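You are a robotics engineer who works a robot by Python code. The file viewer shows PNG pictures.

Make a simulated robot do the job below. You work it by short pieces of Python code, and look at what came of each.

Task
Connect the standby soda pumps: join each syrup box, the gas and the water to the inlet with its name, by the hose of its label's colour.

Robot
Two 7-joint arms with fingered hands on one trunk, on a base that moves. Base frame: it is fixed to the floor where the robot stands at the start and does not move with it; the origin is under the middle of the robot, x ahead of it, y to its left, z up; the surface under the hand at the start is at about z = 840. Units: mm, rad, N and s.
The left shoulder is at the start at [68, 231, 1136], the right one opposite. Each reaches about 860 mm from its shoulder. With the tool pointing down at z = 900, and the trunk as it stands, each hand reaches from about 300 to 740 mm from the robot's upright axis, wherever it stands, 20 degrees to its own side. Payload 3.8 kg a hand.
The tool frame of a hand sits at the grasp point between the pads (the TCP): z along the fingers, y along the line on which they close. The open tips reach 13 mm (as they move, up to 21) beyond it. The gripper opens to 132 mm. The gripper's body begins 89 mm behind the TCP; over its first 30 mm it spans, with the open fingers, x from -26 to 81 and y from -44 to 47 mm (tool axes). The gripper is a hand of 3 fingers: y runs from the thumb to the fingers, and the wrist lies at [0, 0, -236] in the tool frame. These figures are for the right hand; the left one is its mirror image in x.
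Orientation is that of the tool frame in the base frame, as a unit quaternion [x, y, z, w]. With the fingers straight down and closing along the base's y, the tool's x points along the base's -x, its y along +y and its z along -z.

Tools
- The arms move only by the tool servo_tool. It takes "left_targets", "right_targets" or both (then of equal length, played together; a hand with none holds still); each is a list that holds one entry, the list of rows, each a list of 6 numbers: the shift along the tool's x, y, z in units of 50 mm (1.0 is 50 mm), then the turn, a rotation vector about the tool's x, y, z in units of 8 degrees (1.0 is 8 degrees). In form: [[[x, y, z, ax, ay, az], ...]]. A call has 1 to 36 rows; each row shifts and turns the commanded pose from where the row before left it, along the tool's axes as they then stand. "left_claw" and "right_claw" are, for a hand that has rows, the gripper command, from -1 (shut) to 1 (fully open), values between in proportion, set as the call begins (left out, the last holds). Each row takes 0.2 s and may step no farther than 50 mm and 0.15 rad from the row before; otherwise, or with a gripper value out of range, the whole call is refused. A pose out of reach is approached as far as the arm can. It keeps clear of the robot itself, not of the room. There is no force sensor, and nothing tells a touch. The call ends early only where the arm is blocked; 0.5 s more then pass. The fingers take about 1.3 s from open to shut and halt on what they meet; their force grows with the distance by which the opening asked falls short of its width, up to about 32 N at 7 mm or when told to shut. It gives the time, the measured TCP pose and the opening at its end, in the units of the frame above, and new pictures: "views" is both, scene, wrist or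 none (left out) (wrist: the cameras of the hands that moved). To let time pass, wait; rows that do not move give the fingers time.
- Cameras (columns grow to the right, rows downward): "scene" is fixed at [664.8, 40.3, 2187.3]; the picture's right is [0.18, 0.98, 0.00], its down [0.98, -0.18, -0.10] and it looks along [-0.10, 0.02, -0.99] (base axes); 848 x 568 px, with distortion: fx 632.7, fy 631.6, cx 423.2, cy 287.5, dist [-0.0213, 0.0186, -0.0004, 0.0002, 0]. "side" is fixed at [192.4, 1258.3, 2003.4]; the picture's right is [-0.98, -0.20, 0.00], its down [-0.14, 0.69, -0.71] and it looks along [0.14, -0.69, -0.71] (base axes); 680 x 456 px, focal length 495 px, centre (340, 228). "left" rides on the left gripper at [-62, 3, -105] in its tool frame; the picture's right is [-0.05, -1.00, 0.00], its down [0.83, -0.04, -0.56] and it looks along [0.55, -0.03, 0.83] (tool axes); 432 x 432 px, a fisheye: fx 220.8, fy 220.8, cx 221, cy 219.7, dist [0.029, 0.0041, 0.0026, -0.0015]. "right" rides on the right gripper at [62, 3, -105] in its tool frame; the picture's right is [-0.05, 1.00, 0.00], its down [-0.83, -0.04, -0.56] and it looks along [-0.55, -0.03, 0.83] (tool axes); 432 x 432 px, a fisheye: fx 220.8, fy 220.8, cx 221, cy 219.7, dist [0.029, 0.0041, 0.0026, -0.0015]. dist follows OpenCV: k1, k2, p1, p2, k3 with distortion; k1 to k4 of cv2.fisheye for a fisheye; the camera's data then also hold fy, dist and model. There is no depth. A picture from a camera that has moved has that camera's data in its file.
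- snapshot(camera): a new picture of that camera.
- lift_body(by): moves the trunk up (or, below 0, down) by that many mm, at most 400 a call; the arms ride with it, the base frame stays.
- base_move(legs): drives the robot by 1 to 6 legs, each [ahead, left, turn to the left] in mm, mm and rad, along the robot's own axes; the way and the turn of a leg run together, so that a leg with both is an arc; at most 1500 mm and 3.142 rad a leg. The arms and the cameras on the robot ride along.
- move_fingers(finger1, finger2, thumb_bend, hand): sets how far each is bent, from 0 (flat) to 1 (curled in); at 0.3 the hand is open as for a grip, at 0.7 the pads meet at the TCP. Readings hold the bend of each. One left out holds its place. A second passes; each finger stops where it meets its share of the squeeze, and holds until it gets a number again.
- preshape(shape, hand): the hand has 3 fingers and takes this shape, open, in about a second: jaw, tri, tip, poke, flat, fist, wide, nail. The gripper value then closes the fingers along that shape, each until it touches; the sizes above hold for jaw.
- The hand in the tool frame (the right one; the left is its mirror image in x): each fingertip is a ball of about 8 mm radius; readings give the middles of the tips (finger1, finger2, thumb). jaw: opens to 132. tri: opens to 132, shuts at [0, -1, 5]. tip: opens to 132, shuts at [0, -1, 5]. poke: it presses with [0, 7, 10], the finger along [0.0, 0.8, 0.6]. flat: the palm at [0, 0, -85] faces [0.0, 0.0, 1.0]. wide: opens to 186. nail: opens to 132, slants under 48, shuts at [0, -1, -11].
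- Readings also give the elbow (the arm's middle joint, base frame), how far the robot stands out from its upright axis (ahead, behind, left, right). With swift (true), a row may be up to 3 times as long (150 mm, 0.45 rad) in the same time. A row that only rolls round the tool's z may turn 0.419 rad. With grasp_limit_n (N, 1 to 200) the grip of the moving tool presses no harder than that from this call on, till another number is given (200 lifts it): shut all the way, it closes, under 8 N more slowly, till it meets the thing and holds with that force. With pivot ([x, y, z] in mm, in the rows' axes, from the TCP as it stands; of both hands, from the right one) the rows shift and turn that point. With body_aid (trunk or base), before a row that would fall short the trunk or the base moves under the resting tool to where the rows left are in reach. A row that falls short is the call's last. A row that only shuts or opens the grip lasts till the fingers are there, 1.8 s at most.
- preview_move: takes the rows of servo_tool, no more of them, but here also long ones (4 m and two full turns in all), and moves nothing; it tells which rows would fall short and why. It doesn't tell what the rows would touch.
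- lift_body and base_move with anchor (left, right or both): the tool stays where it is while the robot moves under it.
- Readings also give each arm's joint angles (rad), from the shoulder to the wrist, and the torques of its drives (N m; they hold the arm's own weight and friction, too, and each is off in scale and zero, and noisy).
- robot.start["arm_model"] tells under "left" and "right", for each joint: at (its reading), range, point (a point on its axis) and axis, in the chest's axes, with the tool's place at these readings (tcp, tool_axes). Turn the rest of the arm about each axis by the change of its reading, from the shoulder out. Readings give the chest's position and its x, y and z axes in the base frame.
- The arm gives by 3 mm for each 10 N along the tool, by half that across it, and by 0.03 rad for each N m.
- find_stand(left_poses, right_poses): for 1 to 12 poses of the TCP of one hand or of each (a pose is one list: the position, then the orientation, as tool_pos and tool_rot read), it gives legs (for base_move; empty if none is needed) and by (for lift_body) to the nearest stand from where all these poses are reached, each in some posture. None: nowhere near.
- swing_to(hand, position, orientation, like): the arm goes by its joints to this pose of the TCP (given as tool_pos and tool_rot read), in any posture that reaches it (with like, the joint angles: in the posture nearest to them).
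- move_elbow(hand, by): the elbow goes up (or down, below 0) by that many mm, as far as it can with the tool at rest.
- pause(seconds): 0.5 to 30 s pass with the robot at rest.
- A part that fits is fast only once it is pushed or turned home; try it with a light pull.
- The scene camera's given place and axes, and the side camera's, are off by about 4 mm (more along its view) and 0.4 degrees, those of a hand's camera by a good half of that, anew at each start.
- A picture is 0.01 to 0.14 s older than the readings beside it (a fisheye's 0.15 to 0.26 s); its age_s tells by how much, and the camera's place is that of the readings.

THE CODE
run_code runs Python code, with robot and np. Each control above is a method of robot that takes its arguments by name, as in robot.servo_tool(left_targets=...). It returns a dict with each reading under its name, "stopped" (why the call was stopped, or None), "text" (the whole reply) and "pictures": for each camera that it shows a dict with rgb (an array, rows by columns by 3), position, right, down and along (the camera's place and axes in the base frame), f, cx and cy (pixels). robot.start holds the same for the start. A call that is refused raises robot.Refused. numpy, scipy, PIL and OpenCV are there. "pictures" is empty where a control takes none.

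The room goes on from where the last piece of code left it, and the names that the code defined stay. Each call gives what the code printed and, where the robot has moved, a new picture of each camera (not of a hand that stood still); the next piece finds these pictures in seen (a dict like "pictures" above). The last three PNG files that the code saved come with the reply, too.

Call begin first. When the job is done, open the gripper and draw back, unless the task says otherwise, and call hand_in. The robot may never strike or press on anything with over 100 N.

Request:
begin()

```text
The code runs in /workdir/runs/start0.
clock: 0.0
left_tool_pos: [396.3, 190.1, 1284.0]
left_tool_rot: [-0.001, 1.0, 0.0, 0.001]
left_gripper_width: 131.9
left_shape: jaw
left_bend: [0.3, 0.3, 0.3]
left_fingertips: [[-11.9, 73.2, 5.0], [12.5, 73.7, 5.2], [-0.4, -75.4, 4.3]]
left_joint angles: [2.934, 1.182, -1.744, 1.429, -0.761, 2.011, -0.646]
left_joint torques: [8.58, -1.11, 4.1, -3.02, -0.03, 0.0, -0.07]
left_elbow: [222.7, 386.0, 1376.0]
right_tool_pos: [363.7, -78.5, 987.3]
right_tool_rot: [0.001, 1.0, 0.0, 0.0]
right_gripper_width: 131.5
right_shape: jaw
right_bend: [0.3, 0.3, 0.3]
right_fingertips: [[12.0, 73.4, 4.7], [-11.6, 72.9, 4.9], [0.8, -75.7, 3.7]]
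right_joint angles: [1.911, 0.955, -1.012, 2.169, 1.834, -1.747, 0.108]
right_joint torques: [15.03, 2.69, 7.17, -1.72, -0.11, -0.05, 0.04]
right_elbow: [367.1, -374.3, 1163.7]
trunk travel left (down, up): [-408.0, 73.0]
robot x, y, heading: [4.2, 0.4, -0.001]
stands out: [483.0, 280.0, 460.0, 438.0]
chest position: [31.4, 0.2, 1110.9]
chest axes: [[0.9229, 0.0, -0.385], [0.0, 1.0, 0.0], [0.385, 0.0, 0.9229]]
at 0 s; pictures: scene, right, left, side
```

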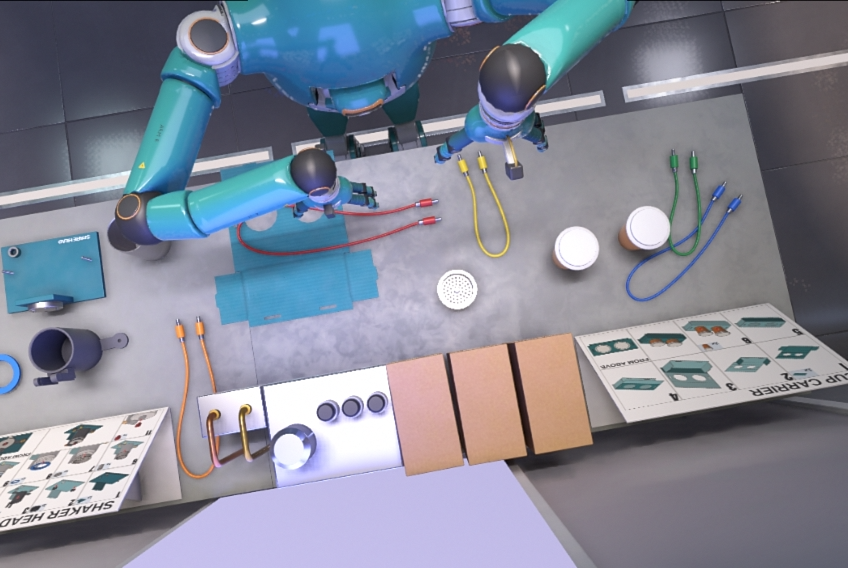

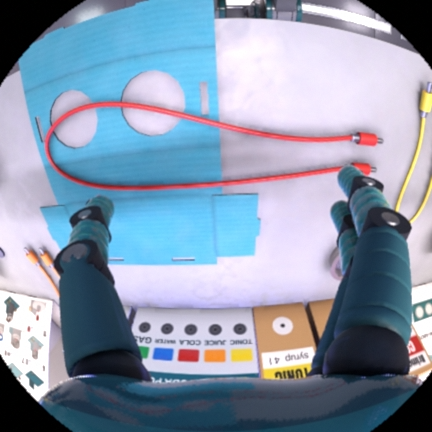

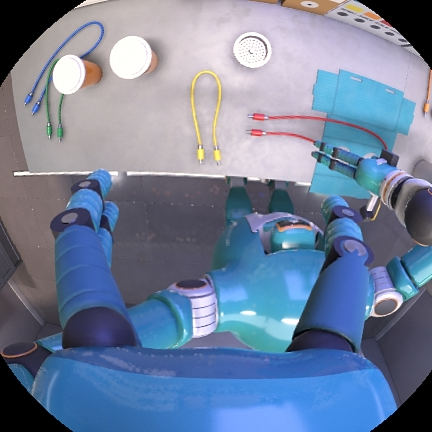

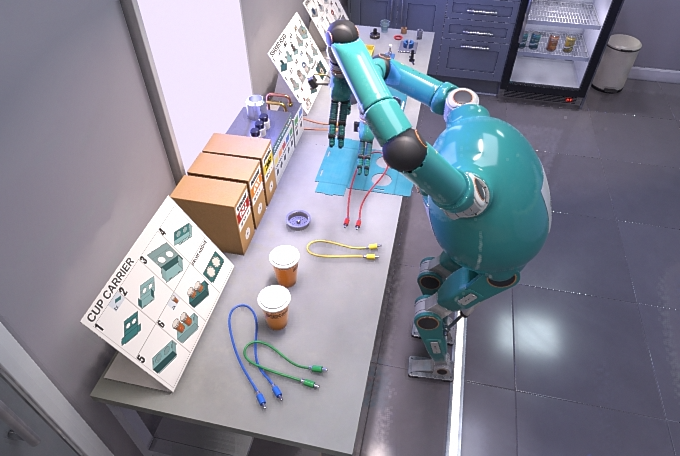

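```python
import cv2, json
from PIL import Image
print(robot.start.keys())
print(robot.start['arm_model'])
for k,v in robot.start['pictures'].items():
    print(k,{a:b for a,b in v.items() if a!='rgb'})
def save(img,name,box=None,s=2):
    if box is not None:
        img=img[box[1]:box[3],box[0]:box[2]]
    img=cv2.resize(img,None,fx=s,fy=s,interpolation=cv2.INTER_CUBIC)
    Image.fromarray(img).save(name)
P=robot.start['pictures']
save(P['scene']['rgb'],'scene.png',s=2)
save(P['side']['rgb'],'side.png',box=(150,50,450,300),s=4)
save(P['right']['rgb'][::-1,::-1].copy(),'right.png',s=3)
```

```text
dict_keys(['stopped', 'text', 'clock', 'left_tool_pos', 'left_tool_rot', 'left_gripper_width', 'left_shape', 'left_bend', 'left_fingertips', 'left_joint angles', 'left_joint torques', 'left_elbow', 'right_tool_pos', 'right_tool_rot', 'right_gripper_width', 'right_shape', 'right_bend', 'right_fingertips', 'right_joint angles', 'right_joint torques', 'right_elbow', 'trunk travel left (down, up)', 'robot x, y, heading', 'stands out', 'chest position', 'chest axes', 'pictures', 'arm_model'])
{'left': {'at': [2.93425, 1.18106, -1.74323, 1.4296, -0.76061, 2.00992, -0.64647], 'range': [[-1.15192, 2.96706], [-0.40143, 2.56563], [-2.56563, 2.56563], [0.03491, 2.51327], [-2.86234, 2.86234], [-2.00713, 2.00713], [-3.00197, 3.00197]], 'point': [[20.0, 173.9, 0.0], [24.2, 231.0, 38.6], [36.9, 284.5, 118.1], [76.0, 385.3, 318.4], [110.8, 336.1, 397.8], [179.5, 189.9, 519.7], [200.7, 189.9, 469.0]], 'axis': [[0.0, -0.9553, -0.2955], [-0.9786, -0.0608, 0.1966], [-0.131, -0.5529, -0.8229], [0.9369, 0.2025, -0.2851], [-0.3395, 0.7224, -0.6024], [0.7366, 0.6025, 0.3074], [-0.3852, 0.0001, 0.9229]], 'slides': [False, False, False, False, False, False, False], 'tcp': [270.5, 189.9, 301.6], 'tool_axes':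 [[-0.9229, -0.0001, -0.3852], [0.0, 1.0, -0.0001], [0.3852, -0.0001, -0.9229]]}, 'right': {'at': [1.91201, 0.95435, -1.01247, 2.16892, 1.83347, -1.74742, 0.10908], 'range': [[-1.15192, 2.96706], [-0.40143, 2.56563], [-2.56563, 2.56563], [0.03491, 2.51327], [-2.86234, 2.86234], [-2.00713, 2.00713], [-3.00197, 3.00197]], 'point': [[20.0, -173.9, 0.0], [39.2, -234.9, 26.0], [111.5, -283.5, 67.9], [289.4, -372.2, 178.9], [297.1, -277.2, 208.5], [263.6, -79.2, 233.2], [284.8, -79.2, 182.4]], 'axis': [[0.0, -0.9553, 0.2955], [0.3346, -0.2785, -0.9003], [0.7477, -0.503, 0.4335], [-0.5876, -0.1972, 0.7847], [-0.1654, 0.9786, 0.122], [0.9175, 0.1073, 0.383], [0.3852, 0.0006, -0.9228]], 'slides': [False, False, False, False, False, False, False], 'tcp': [354.7, -79.1, 15.1], 'tool_axes': [[-0.9228, 0.0015, -0.3852], [0.0012, 1.0, 0.0011], [0.3852, 0.0006, -0.9228]]}}
scene {'position': array([ 664.8,   40.3, 2187.3]), 'right': array([0.1826, 0.9832, 0.    ]), 'down': array([ 0.9782, -0.1817, -0.1002]), 'along': array([-0.0985,  0.0183, -0.995 ]), 'f': 632.7, 'cx': 423.2, 'cy': 287.5, 'fy': 631.6, 'dist': array([-0.0213,  0.0186, -0.0004,  0.0002,  0.    ]), 'model': 'radial', 'age_s': 0.084}
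right {'position': array([ 301.1,  -77.2, 1092.6]), 'right': array([5.280e-02, 9.986e-01, 8.000e-04]), 'down': array([ 0.8303, -0.0444,  0.5556]), 'along': array([ 0.5549, -0.0287, -0.8315]), 'f': 220.8, 'cx': 221.0, 'cy': 219.7, 'fy': 220.8, 'dist': array([ 0.029 ,  0.0041,  0.0026, -0.0015]), 'model': 'fisheye', 'age_s': 0.228}
left {'position': array([ 458.5,  193.4, 1389. ]), 'right': array([ 0.0536, -0.9985, -0.0015]), 'down': array([-0.8308, -0.0455,  0.5547]), 'along': array([-0.5539, -0.0285, -0.8321]), 'f': 220.8, 'cx': 221.0, 'cy': 219.7, 'fy': 220.8, 'dist': array([ 0.029 ,  0.0041,  0.0026, -0.0015]), 'model': 'fisheye', 'age_s': 0.168}
side {'position': array([ 192.4, 1258.3, 2003.4]), 'right': array([-0.9798, -0.2002,  0.    ]), 'down': array([-0.1416,  0.6932, -0.7067]), 'along': array([ 0.1415, -0.6924, -0.7075]), 'f': 495.3, 'cx': 340.0, 'cy': 228.0, 'age_s': 0.068}
at 0 s; pictures: scene.png, side.png, right.png
```

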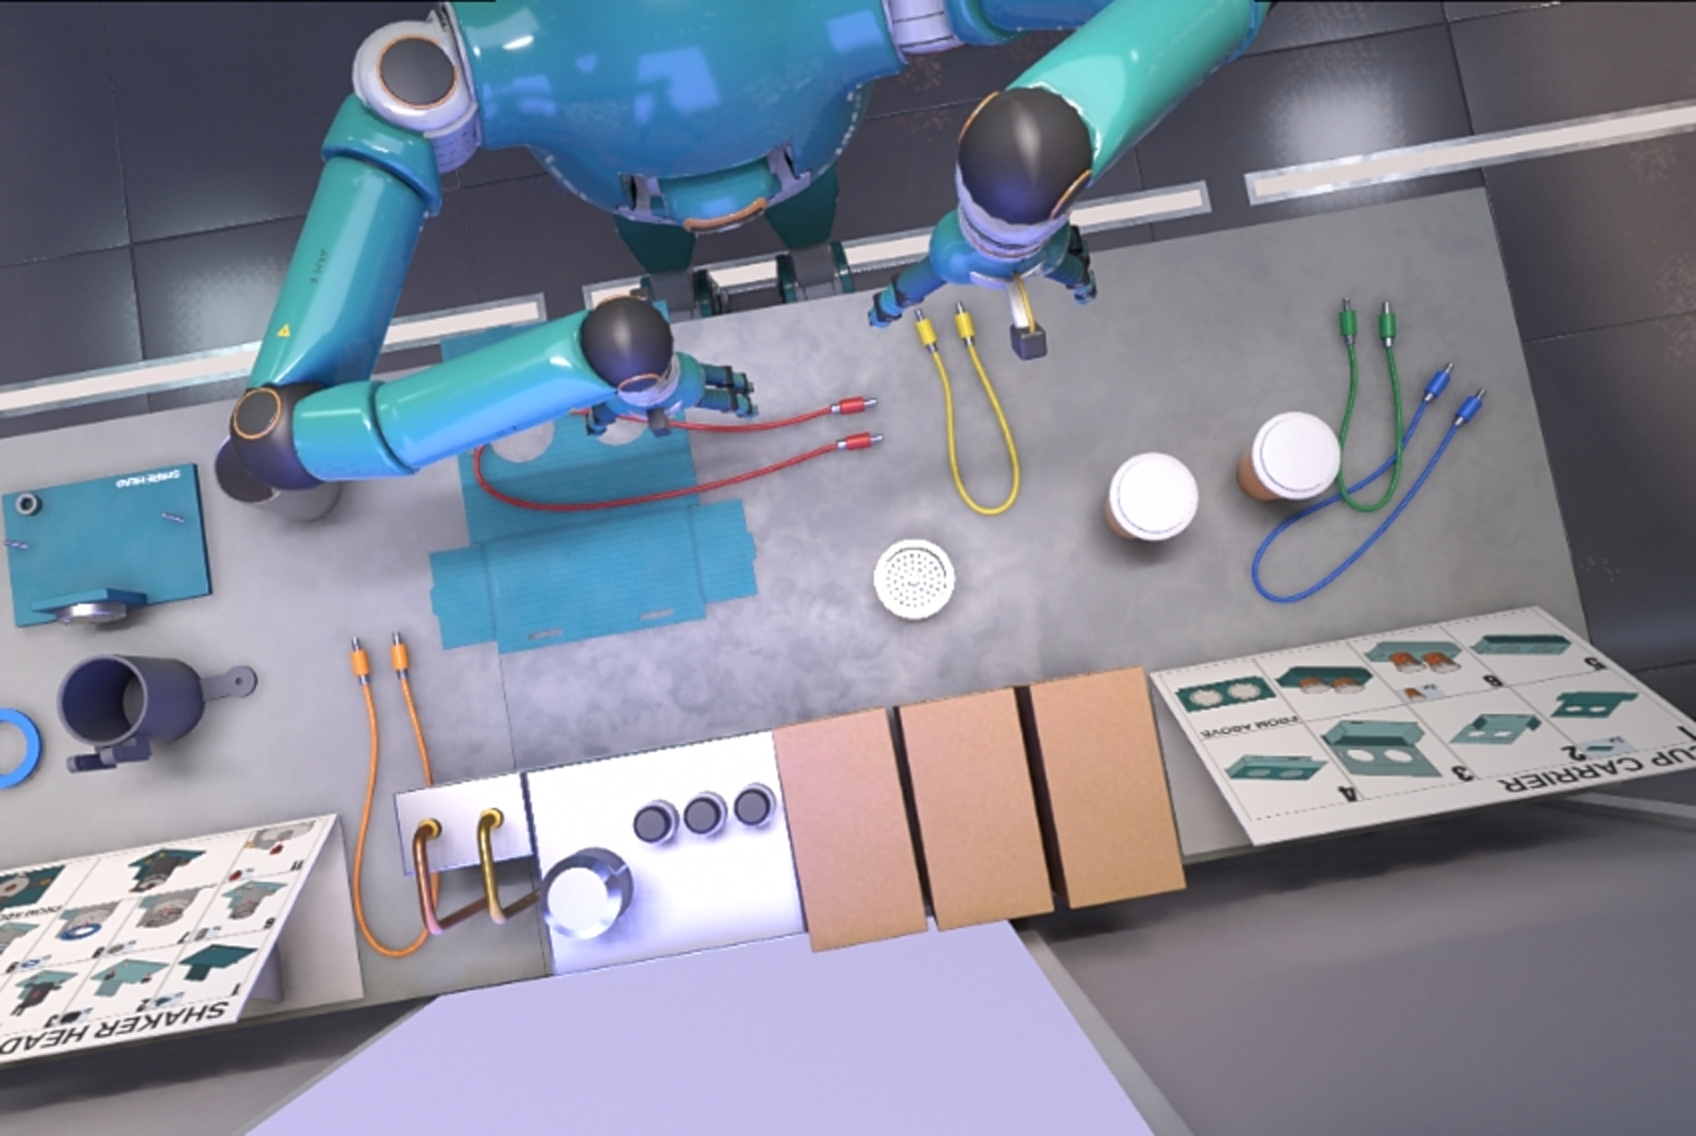

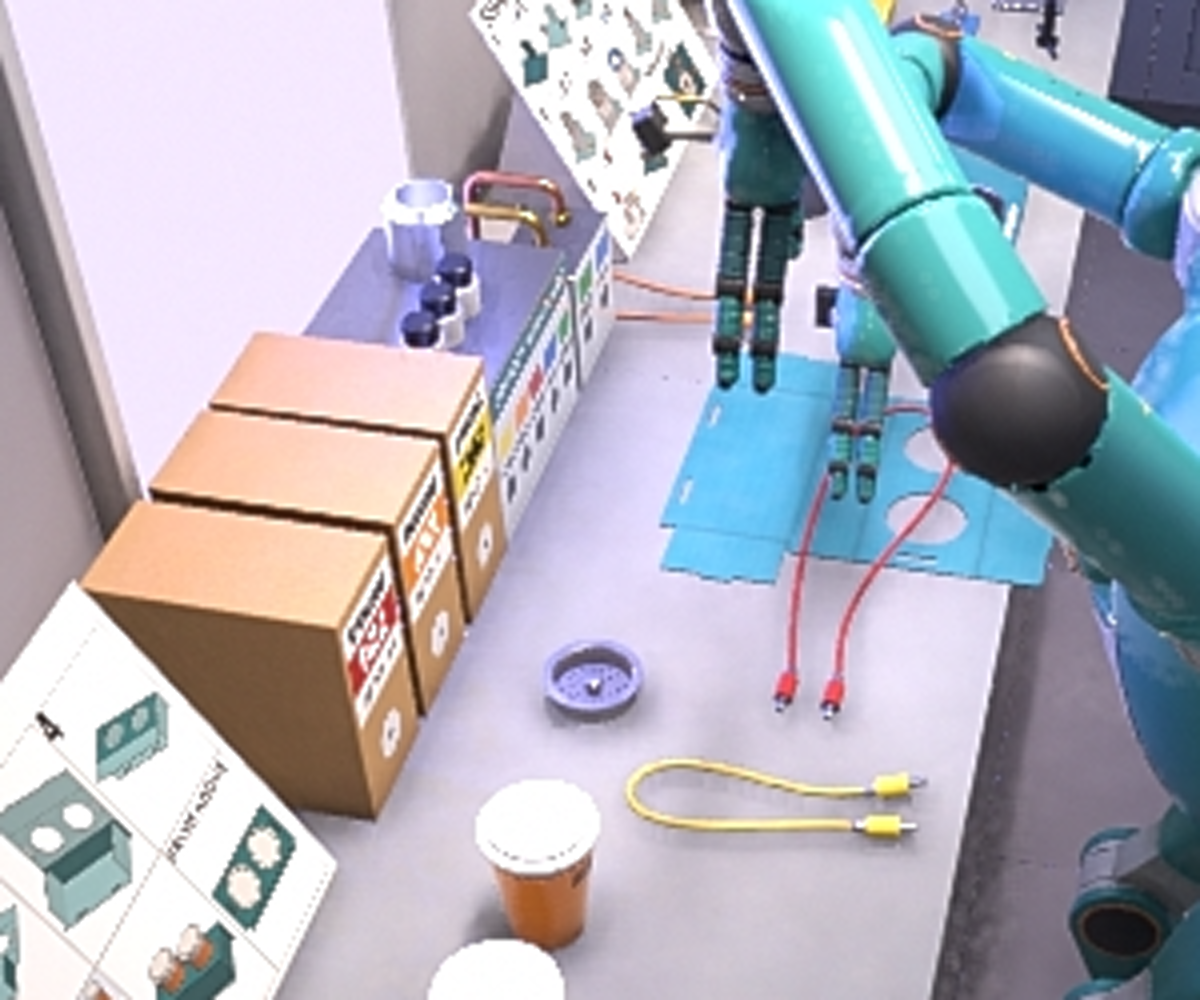

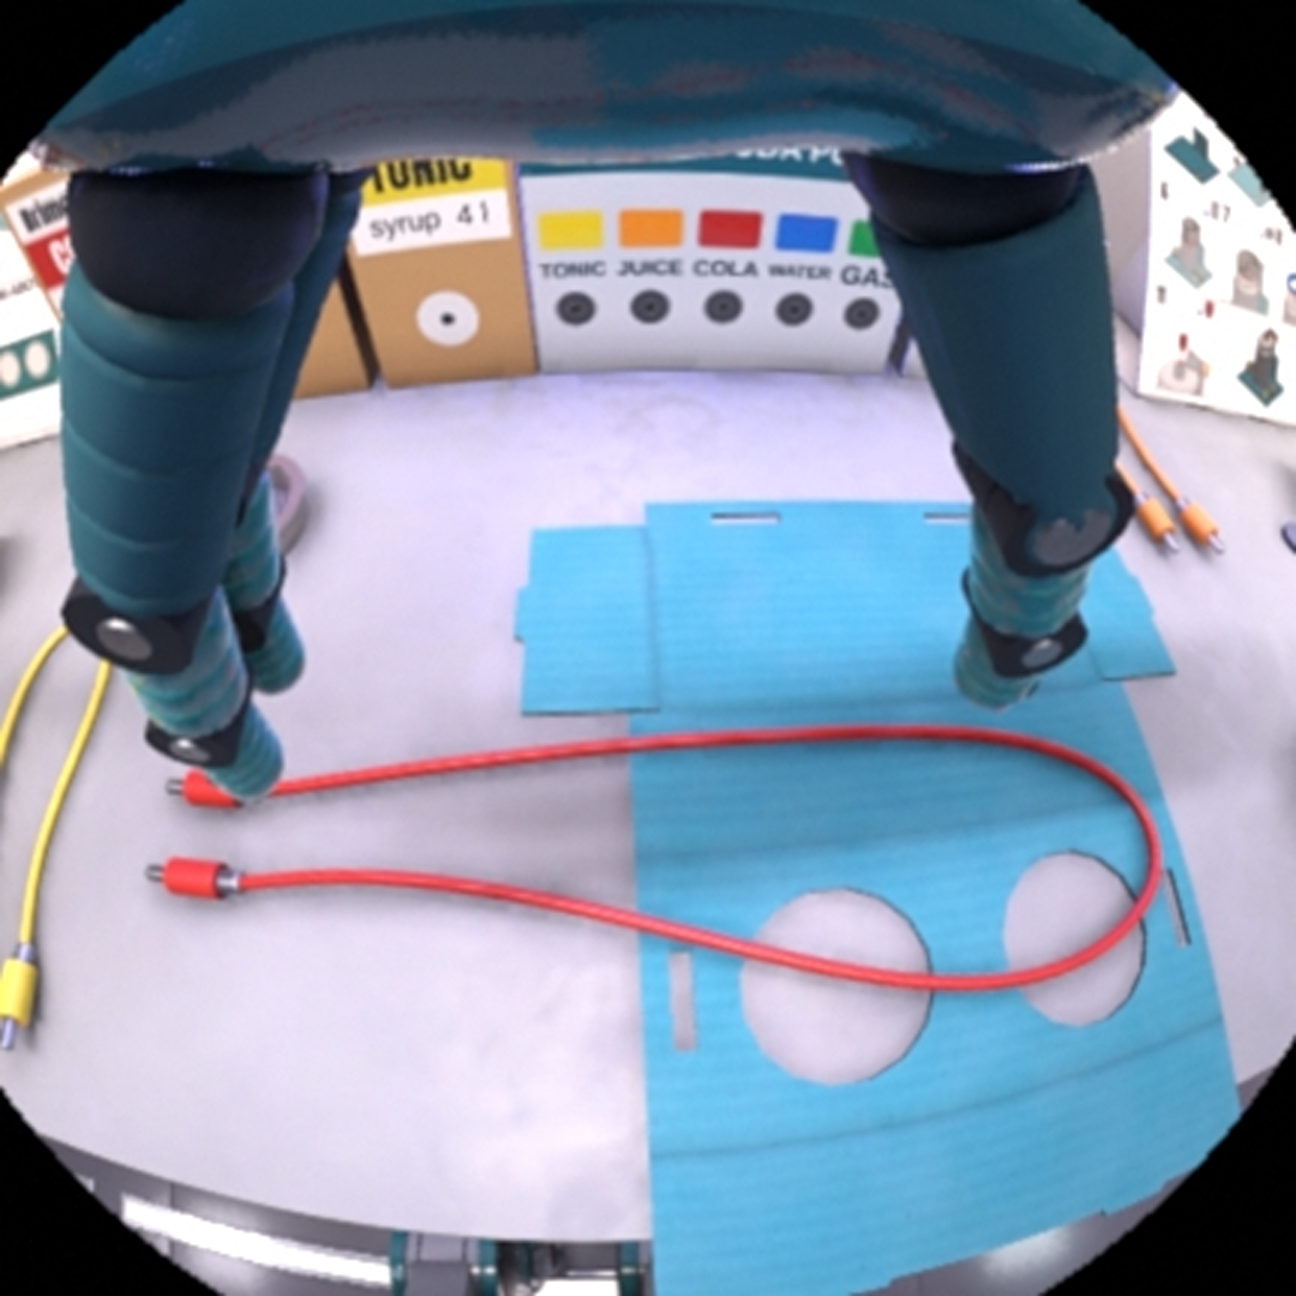

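```python
from scipy.spatial.transform import Rotation as Rot
import time
np.set_printoptions(precision=2,suppress=True,linewidth=150)
def camR(c): return np.array([c['right'],c['down'],c['along']],float).T
def K_of(c): return np.array([[c['f'],0,c['cx']],[0,c.get('fy',c['f']),c['cy']],[0,0,1.]])
def ray(c,uv):
    uv=np.array(uv,float).reshape(-1,1,2)
    m=c.get('model')
    if m=='fisheye':
        x=(uv[:,0,0]-c['cx'])/c['f']; y=(uv[:,0,1]-c['cy'])/c['fy']
        td=np.hypot(x,y); k=c['dist']; t=td.copy()
        for _ in range(20):
            t=td/(1+k[0]*t**2+k[1]*t**4+k[2]*t**6+k[3]*t**8)
        s=np.sin(t)/np.maximum(td,1e-9)
        d=np.stack([x*s,y*s,np.cos(t)],1)
    elif m=='radial':
        p=cv2.undistortPoints(uv,K_of(c),np.array(c['dist'],float)).reshape(-1,2)
        d=np.c_[p,np.ones(len(p))]
    else:
        d=np.c_[(uv[:,0,0]-c['cx'])/c['f'],(uv[:,0,1]-c['cy'])/c['f'],np.ones(len(uv))]
    d=d@camR(c).T
    d/=np.linalg.norm(d,axis=1)[:,None]
    return d[0] if len(d)==1 else d
def proj(c,X):
    X=np.array(X,float); sh=X.shape
    p=(X.reshape(-1,3)-np.array(c['position']))@camR(c)
    m=c.get('model')
    if m=='fisheye':
        r=np.hypot(p[:,0],p[:,1]); t=np.arctan2(r,p[:,2]); k=c['dist']
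        td=t*(1+k[0]*t**2+k[1]*t**4+k[2]*t**6+k[3]*t**8)
        s=td/np.maximum(r,1e-9)
        uv=np.stack([c['cx']+c['f']*p[:,0]*s,c['cy']+c['fy']*p[:,1]*s],1)
    elif m=='radial':
        x=p[:,0]/p[:,2]; y=p[:,1]/p[:,2]; k=c['dist']; r2=x*x+y*y
        f=1+k[0]*r2+k[1]*r2*r2+k[4]*r2**3
        xd=x*f+2*k[2]*x*y+k[3]*(r2+2*x*x); yd=y*f+k[2]*(r2+2*y*y)+2*k[3]*x*y
        uv=np.stack([c['cx']+c['f']*xd,c['cy']+c['fy']*yd],1)
    else:
        uv=np.stack([c['cx']+c['f']*p[:,0]/p[:,2],c['cy']+c['f']*p[:,1]/p[:,2]],1)
    return uv.reshape(sh[:-1]+(2,))
def onplane(c,uv,val,ax=2):
    d=ray(c,uv); o=np.array(c['position'],float)
    if d.ndim==1: return o+d*(val-o[ax])/d[ax]
    return o+d*((val-o[ax])/d[:,ax])[:,None]
def tri(obs):
    A=np.zeros((3,3)); b=np.zeros(3)
    for c,uv in obs:
        d=ray(c,uv); M=np.eye(3)-np.outer(d,d); A+=M; b+=M@np.array(c['position'],float)
    X=np.linalg.solve(A,b)
    return X,[np.round(proj(c,X)-np.array(uv),1) for c,uv in obs]
def ortho(c,o,u,v,ur,vr,s):
    # plane picture: point=o+a*u+b*v ; a in ur (cols), b in vr (rows); s px/mm
    a=np.arange(ur[0],ur[1],1/s); b=np.arange(vr[0],vr[1],1/s)
    A,B=np.meshgrid(a,b)
    X=np.array(o,float)+A[...,None]*np.array(u,float)+B[...,None]*np.array(v,float)
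    uv=proj(c,X).astype(np.float32)
    return cv2.remap(c['rgb'],uv[...,0],uv[...,1],cv2.INTER_CUBIC)
def topview(c,z,xr,yr,s=2,grid=50):
    # picture: up = +x, left = +y
    im=ortho(c,[0,0,z],[0,-1,0],[-1,0,0],(-yr[1],-yr[0]),(-xr[1],-xr[0]),s).copy()
    if grid:
        ov=im.copy()
        for y in np.arange(np.ceil(yr[0]/grid)*grid,yr[1],grid):
            u=int(round((yr[1]-y)*s)); cv2.line(ov,(u,0),(u,im.shape[0]),(0,0,0),1); cv2.putText(im,str(int(y)),(u+2,12),0,0.4,(255,0,255),1);cv2.putText(ov,str(int(y)),(u+2,12),0,0.4,(255,0,255),1)
        for x in np.arange(np.ceil(xr[0]/grid)*grid,xr[1],grid):
            v=int(round((xr[1]-x)*s)); cv2.line(ov,(0,v),(im.shape[1],v),(0,0,0),1); cv2.putText(im,str(int(x)),(2,v-2),0,0.4,(255,0,255),1);cv2.putText(ov,str(int(x)),(2,v-2),0,0.4,(255,0,255),1)
        im=cv2.addWeighted(im,0.7,ov,0.3,0)
    return im
def frontview(c,x,yr,zr,s=2,grid=50):
    im=ortho(c,[x,0,0],[0,-1,0],[0,0,-1],(-yr[1],-yr[0]),(-zr[1],-zr[0]),s).copy()
    if grid:
        ov=im.copy()
        for y in np.arange(np.ceil(yr[0]/grid)*grid,yr[1],grid):
            u=int(round((yr[1]-y)*s)); cv2.line(ov,(u,0),(u,im.shape[0]),(0,0,0),1); cv2.putText(im,str(int(y)),(u+2,12),0,0.4,(255,0,255),1);cv2.putText(ov,str(int(y)),(u+2,12),0,0.4,(255,0,255),1)
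        for z in np.arange(np.ceil(zr[0]/grid)*grid,zr[1],grid):
            v=int(round((zr[1]-z)*s)); cv2.line(ov,(0,v),(im.shape[1],v),(0,0,0),1); cv2.putText(im,str(int(z)),(2,v-2),0,0.4,(255,0,255),1);cv2.putText(ov,str(int(z)),(2,v-2),0,0.4,(255,0,255),1)
        im=cv2.addWeighted(im,0.7,ov,0.3,0)
    return im
def put(im,name): Image.fromarray(im).save(name)
P0=robot.start['pictures']
put(topview(P0['scene'],842,(150,950),(-900,800),s=1.1),'top.png')
put(topview(P0['right'],848,(200,750),(-450,300),s=2),'topr.png')
for uv in [(1296-x,1296-y) for x,y in [(540,372),(900,372),(390,388)]]:
    print(onplane(P0['right'],np.array(uv)/3-0.5,840))
```

```text
[686.35 -35.58 840.  ]
[ 687.62 -291.47  840.  ]
[683.01  69.2  840.  ]
at 0 s; pictures: top.png, topr.png
```

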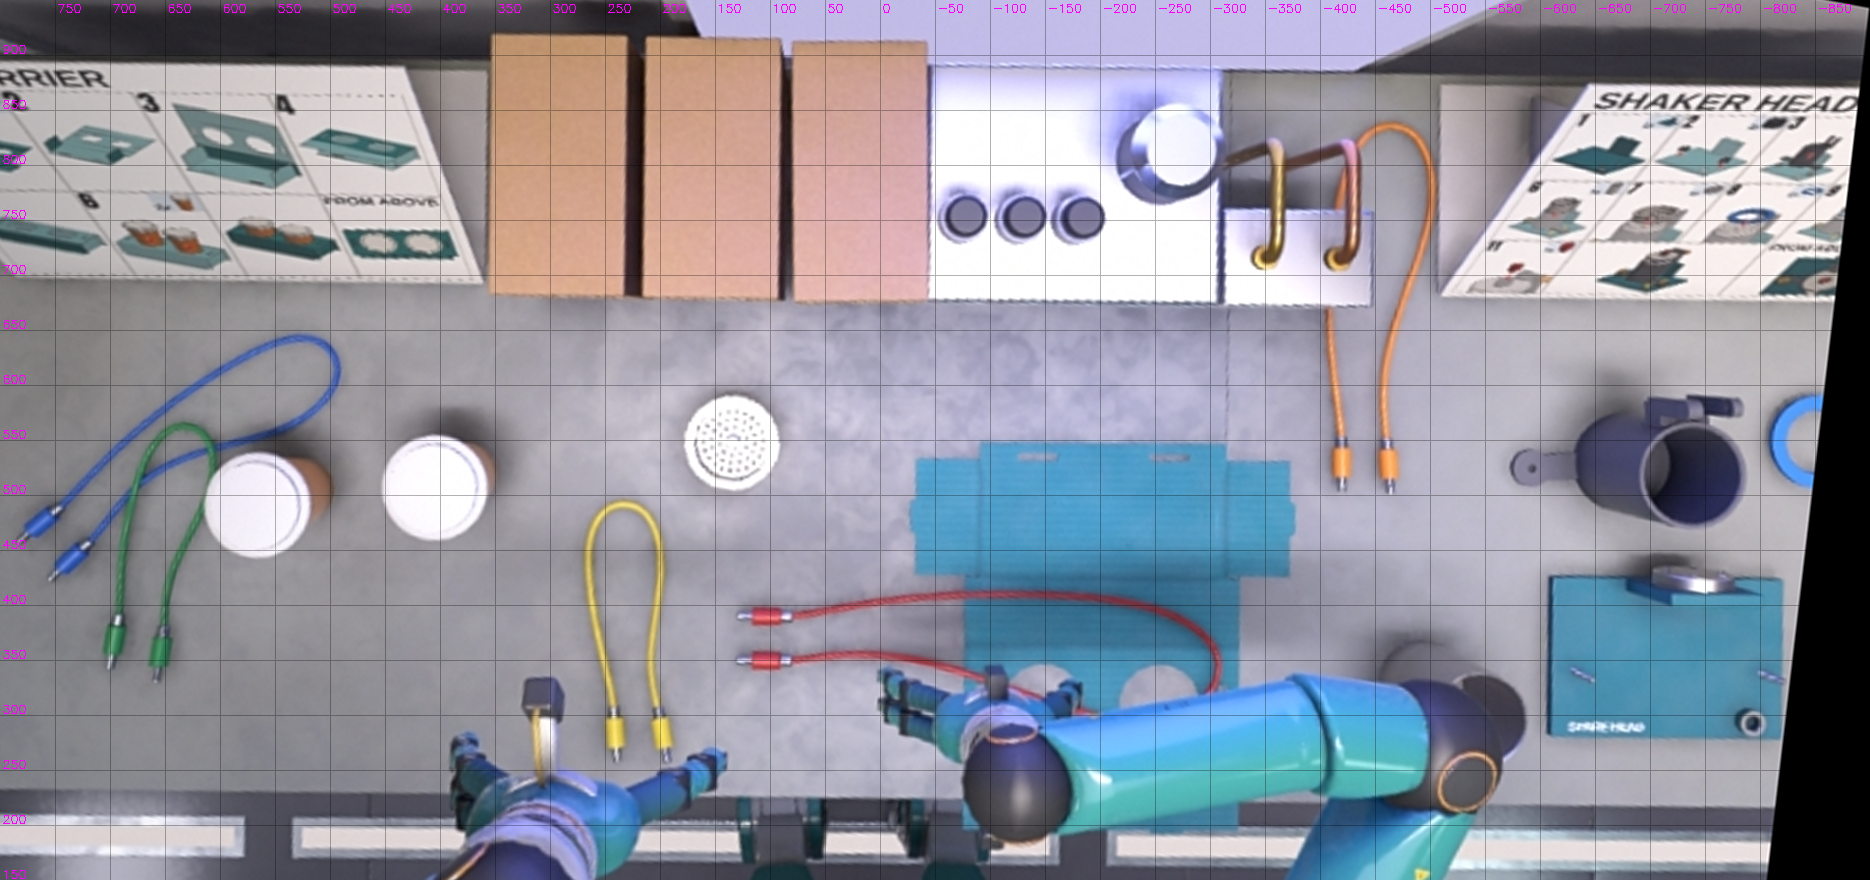

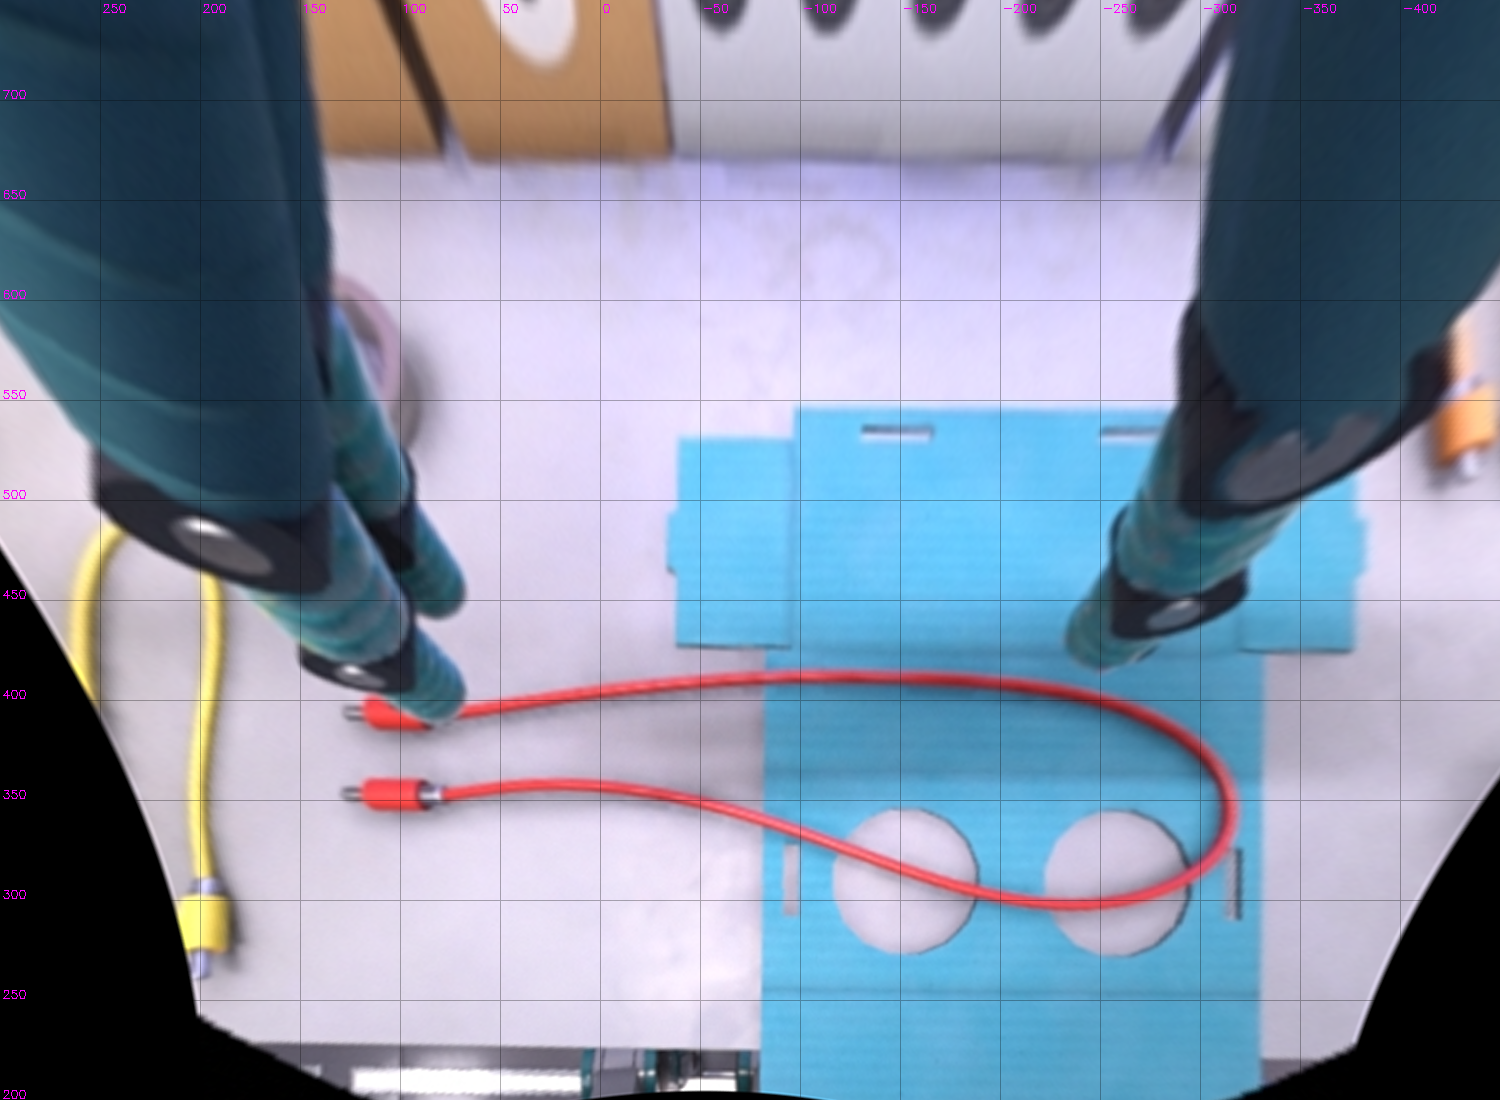

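```python
S=dict(robot.start)
def upd(r):
    global S
    for k,v in r.items():
        if k!='pictures': S[k]=v
    if r.get('stopped'): print('STOPPED:',r['stopped'])
    return r
def pose(h): return np.array(S[h+'_tool_pos'],float),Rot.from_quat(S[h+'_tool_rot'])
def ori(h,yaw=0,pitch=0,roll=0):
    # hand down, camera on the robot's side, 'ahead' = +x; pitch: fingers lean ahead; yaw about z (deg); roll about ahead axis
    R0=Rot.from_quat([0,1,0,0]) if h=='right' else Rot.from_quat([1,0,0,0])
    return Rot.from_euler('z',yaw,degrees=True)*Rot.from_euler('x',roll,degrees=True)*Rot.from_euler('y',-pitch,degrees=True)*R0
def mkrows(p0,R0,wps,step=30,astep=0.12):
    rows=[];p=np.array(p0,float);R=R0
    for (p1,R1) in wps:
        p1=np.array(p1,float)
        if R1 is None: R1=R
        rv=(R.inv()*R1).as_rotvec()
        n=max(1,int(np.ceil(max(np.linalg.norm(p1-p)/step,np.linalg.norm(rv)/astep)-1e-6)))
        dp=(p1-p)/n
        for i in range(n):
            rows.append(list(R.inv().apply(dp)/50)+list(rv/n/np.radians(8)))
            R=R*Rot.from_rotvec(rv/n)
        p=p1
    return [[float(x) for x in r] for r in rows]
def status(h):
    p,R=pose(h)
    e=(R*ori(h).inv()).as_euler('ZXY',degrees=True)
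    print(h,'pos',p,'yaw/roll/pitch',np.array([e[0],e[1],-e[2]]),'w',S[h+'_gripper_width'],'q',np.array(S[h+'_joint angles']),'elbow',S[h+'_elbow'],'t',S['clock'])
def go(h,wps,step=30,astep=0.12,claw=None,show=True,**kw):
    p,R=pose(h)
    rows=mkrows(p,R,wps,step,astep)
    r=None
    while rows:
        a={h+'_targets':[rows[:36]]}; rows=rows[36:]
        if claw is not None: a[h+'_claw']=claw
        r=upd(robot.servo_tool(**a,**kw))
        if r['stopped']: break
    if show: status(h)
    return r
def prev(h,wps,step=45,astep=0.14):
    p,R=pose(h)
    rows=mkrows(p,R,wps,step,astep)
    if len(rows)>36: rows=mkrows(p,R,wps,step*3,astep*3)
    r=robot.preview_move(**{h+'_targets':[rows]}); print(r['text']); return r
def snap(cam):
    r=robot.snapshot(camera=cam)
    c=r['pictures'][cam]
    return c
def hv(c,name,s=3,box=None):
    save(c['rgb'][::-1,::-1].copy(),name,box=box,s=s)
prev('right',[([480,-150,1000],ori('right',0,30))])
r=go('right',[([480,-150,1000],ori('right',0,30))])
print(r['text'])
c=snap('right'); print({a:b for a,b in c.items() if a!='rgb'})
cA=c
hv(c,'r.png')
put(frontview(c,685,(-450,350),(820,1100),s=2),'front.png')
```

```text
every row is in reach
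right fingertips at the last pose, as now bent (base frame): [[472.0, -76.0, 990.0], [493.0, -76.0, 1002.0], [482.0, -225.0, 997.0]]
right pos [ 480.9 -151.9 1000.1] yaw/roll/pitch [-0.03 -0.11 29.91] w 131.5 q [ 1.82  1.21 -1.01  2.29  1.31 -1.65 -0.1 ] elbow [320.6, -446.1, 1162.9] t 1.5
clock: 1.5
left_tool_pos: [396.3, 190.1, 1284.0]
left_tool_rot: [-0.001, 1.0, 0.0, 0.001]
left_gripper_width: 131.9
left_shape: jaw
left_bend: [0.3, 0.3, 0.3]
left_fingertips: [[-11.9, 73.2, 5.0], [12.5, 73.7, 5.2], [-0.4, -75.4, 4.3]]
left_joint angles: [2.934, 1.182, -1.744, 1.429, -0.761, 2.011, -0.646]
left_joint torques: [8.68, -1.9, 4.19, -3.06, -0.08, 0.03, -0.06]
left_elbow: [222.7, 386.0, 1376.0]
right_tool_pos: [480.9, -151.9, 1000.1]
right_tool_rot: [0.0, 0.966, -0.001, 0.258]
right_gripper_width: 131.5
right_shape: jaw
right_bend: [0.3, 0.3, 0.3]
right_fingertips: [[12.0, 73.4, 4.7], [-11.6, 72.9, 4.9], [0.8, -75.7, 3.7]]
right_joint angles: [1.819, 1.213, -1.011, 2.286, 1.311, -1.648, -0.105]
right_joint torques: [13.95, 2.09, 6.69, -1.91, -0.77, -0.05, 0.05]
right_elbow: [320.6, -446.1, 1162.9]
right joints allow a turn about the tool's z of: [3.142, -2.967]
trunk travel left (down, up): [-408.0, 73.0]
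robot x, y, heading: [4.2, 0.4, -0.001]
stands out: [506.0, 280.0, 460.0, 510.0]
chest position: [31.4, 0.2, 1110.9]
chest axes: [[0.9229, 0.0, -0.3851], [0.0, 1.0, 0.0], [0.3851, 0.0, 0.9229]]
{'position': array([ 375.6, -148.7, 1061.3]), 'right': array([0.04, 1.  , 0.02]), 'down': array([ 0.44, -0.04,  0.9 ]), 'along': array([ 0.9 , -0.03, -0.44]), 'f': 220.8, 'cx': 221.0, 'cy': 219.7, 'fy': 220.8, 'dist': array([ 0.03,  0.  ,  0.  , -0.  ]), 'model': 'fisheye', 'age_s': 0.232}
at 2 s; pictures: scene, right, side, r.png, front.png
```

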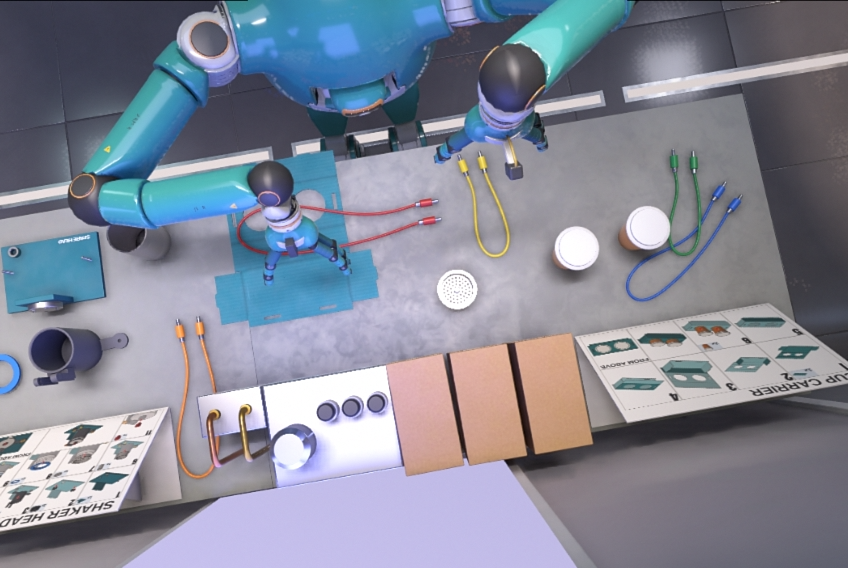

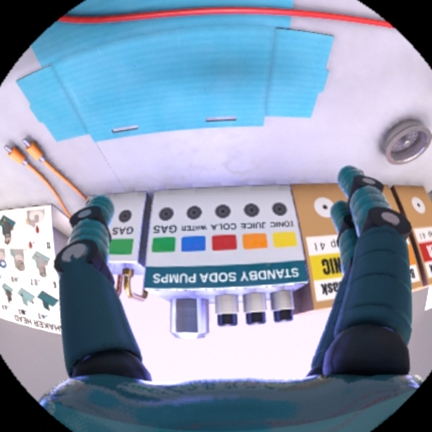

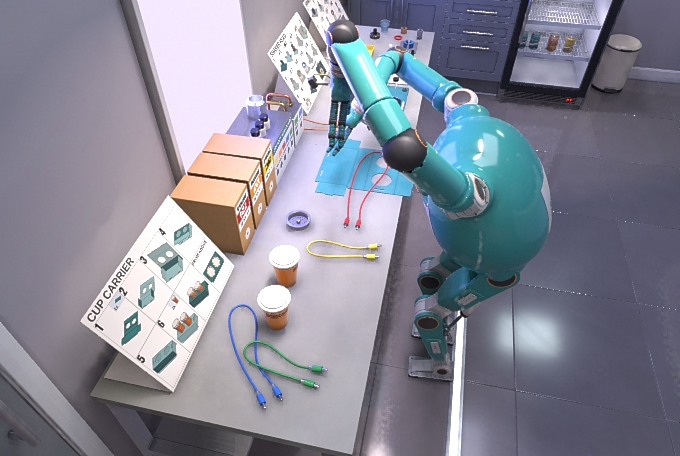

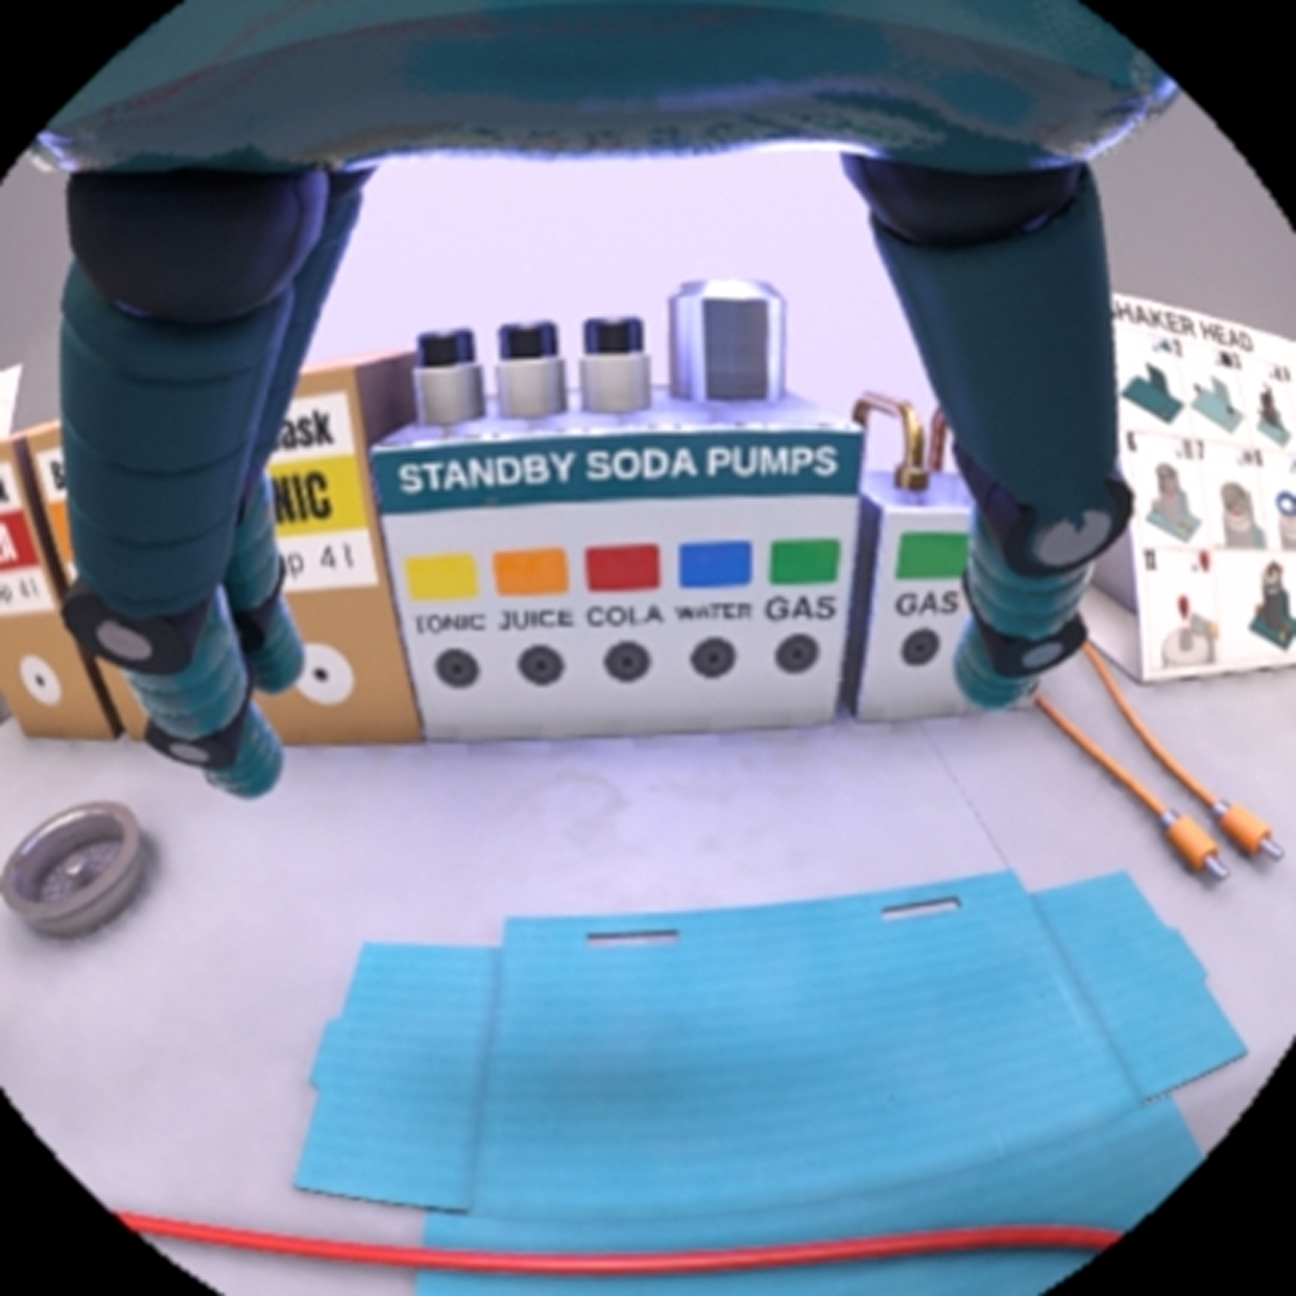

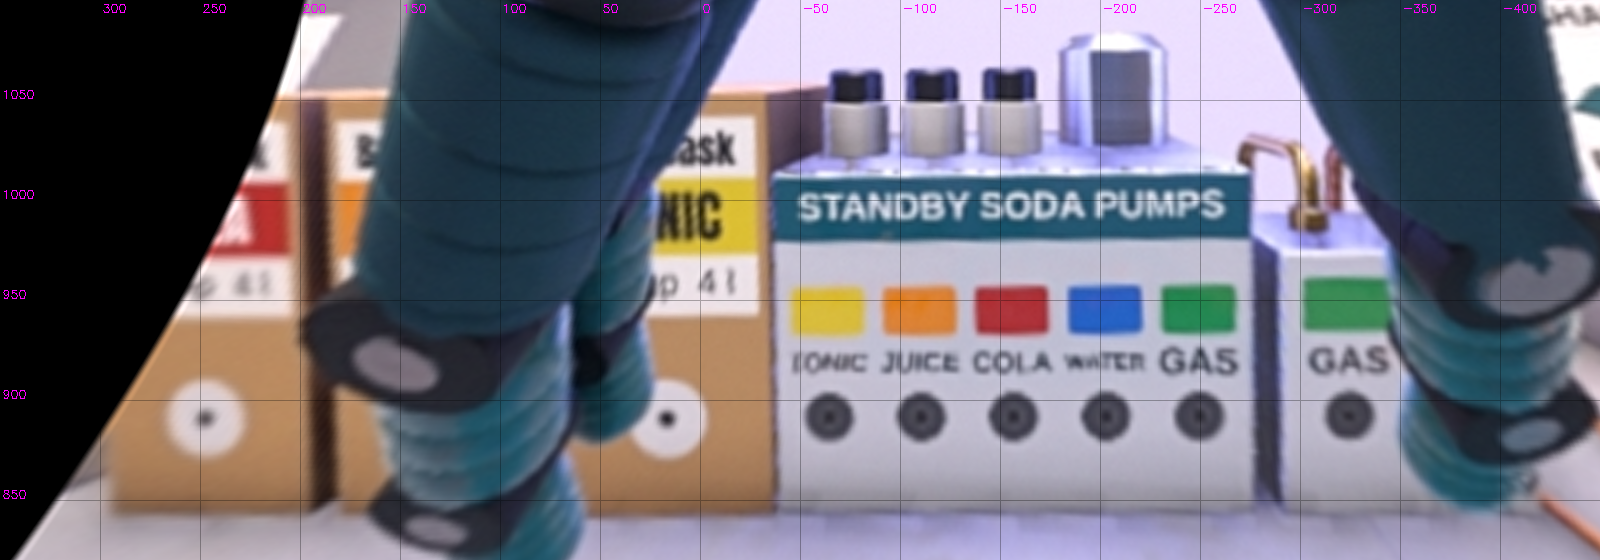

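```python
def claw(h,v,n=1,**kw):
    r=upd(robot.servo_tool(**{h+'_targets':[[[0,0,0,0,0,0]]*n],h+'_claw':v},**kw))
    print(h,'w',S[h+'_gripper_width'],'bend',S[h+'_bend'],'tips',S[h+'_fingertips'])
    return r
ims=[]
for sh in ['jaw','tri','tip','nail']:
    upd(robot.preshape(shape=sh,hand='right')); print(sh,S['right_fingertips'])
    row=[]
    for v in [-0.5,-0.78,-1]:
        claw('right',v); upd(robot.pause(seconds=0.5))
        row.append(snap('right')['rgb'][::-1,::-1][40:330,70:360])
    ims.append(np.vstack(row))
save(np.hstack(ims),'shapes.png',s=1.5)
```

```text
jaw [[12.0, 73.4, 4.7], [-11.6, 72.9, 4.9], [0.8, -75.7, 3.7]]
right w 31.8 bend [0.61, 0.61, 0.6] tips [[11.8, 23.5, 5.4], [-12.0, 24.0, 4.7], [-0.6, -25.0, 3.8]]
right w 11.6 bend [0.68, 0.68, 0.68] tips [[12.0, 11.8, 4.6], [-11.6, 11.4, 3.5], [-0.3, -9.8, 2.0]]
right w 0.0 bend [0.72, 0.72, 0.71] tips [[11.9, 2.4, 4.1], [-12.0, 2.1, 4.1], [0.0, -0.4, 1.2]]
tri [[11.9, 70.5, 6.9], [-11.7, 70.3, 7.0], [-0.3, -71.7, 5.7]]
right w 29.3 bend [0.62, 0.62, 0.61] tips [[12.7, 22.0, 5.2], [-12.3, 22.1, 5.2], [0.0, -23.0, 4.8]]
right w 13.2 bend [0.69, 0.69, 0.67] tips [[11.7, 11.2, 3.0], [-12.4, 10.6, 3.2], [0.4, -9.4, 2.1]]
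right w 0.0 bend [0.72, 0.72, 0.71] tips [[12.1, 2.5, 2.3], [-12.2, 3.2, 3.2], [0.3, -1.3, 1.7]]
tip [[12.3, 66.8, 7.8], [-11.6, 67.6, 8.3], [-0.5, -71.2, 6.4]]
right w 32.6 bend [0.61, 0.61, 0.6] tips [[11.9, 23.2, 5.4], [-12.6, 22.3, 4.5], [-0.2, -24.8, 4.4]]
right w 14.0 bend [0.66, 0.66, 0.66] tips [[12.7, 15.1, 5.2], [-12.2, 15.4, 4.6], [-0.2, -15.0, 4.0]]
right w 0.0 bend [0.72, 0.72, 0.71] tips [[11.5, 2.3, 4.3], [-11.8, 1.7, 3.9], [0.1, -3.0, 3.1]]
nail [[12.3, 66.0, 7.6], [-12.2, 65.7, 9.1], [-0.3, -70.5, 6.5]]
right w 32.7 bend [0.66, 0.66, 0.49] tips [[12.1, 23.0, -11.2], [-12.0, 22.5, -11.1], [-0.4, -25.9, -11.9]]
right w 13.7 bend [0.72, 0.72, 0.56] tips [[11.1, 13.8, -11.1], [-10.9, 14.2, -10.5], [0.0, -15.5, -12.0]]
right w 0.0 bend [0.77, 0.77, 0.88] tips [[12.3, 2.9, -12.7], [-12.1, 3.6, -11.6], [-0.3, -3.7, -14.3]]
at 33 s; pictures: scene, right, side, shapes.png
```

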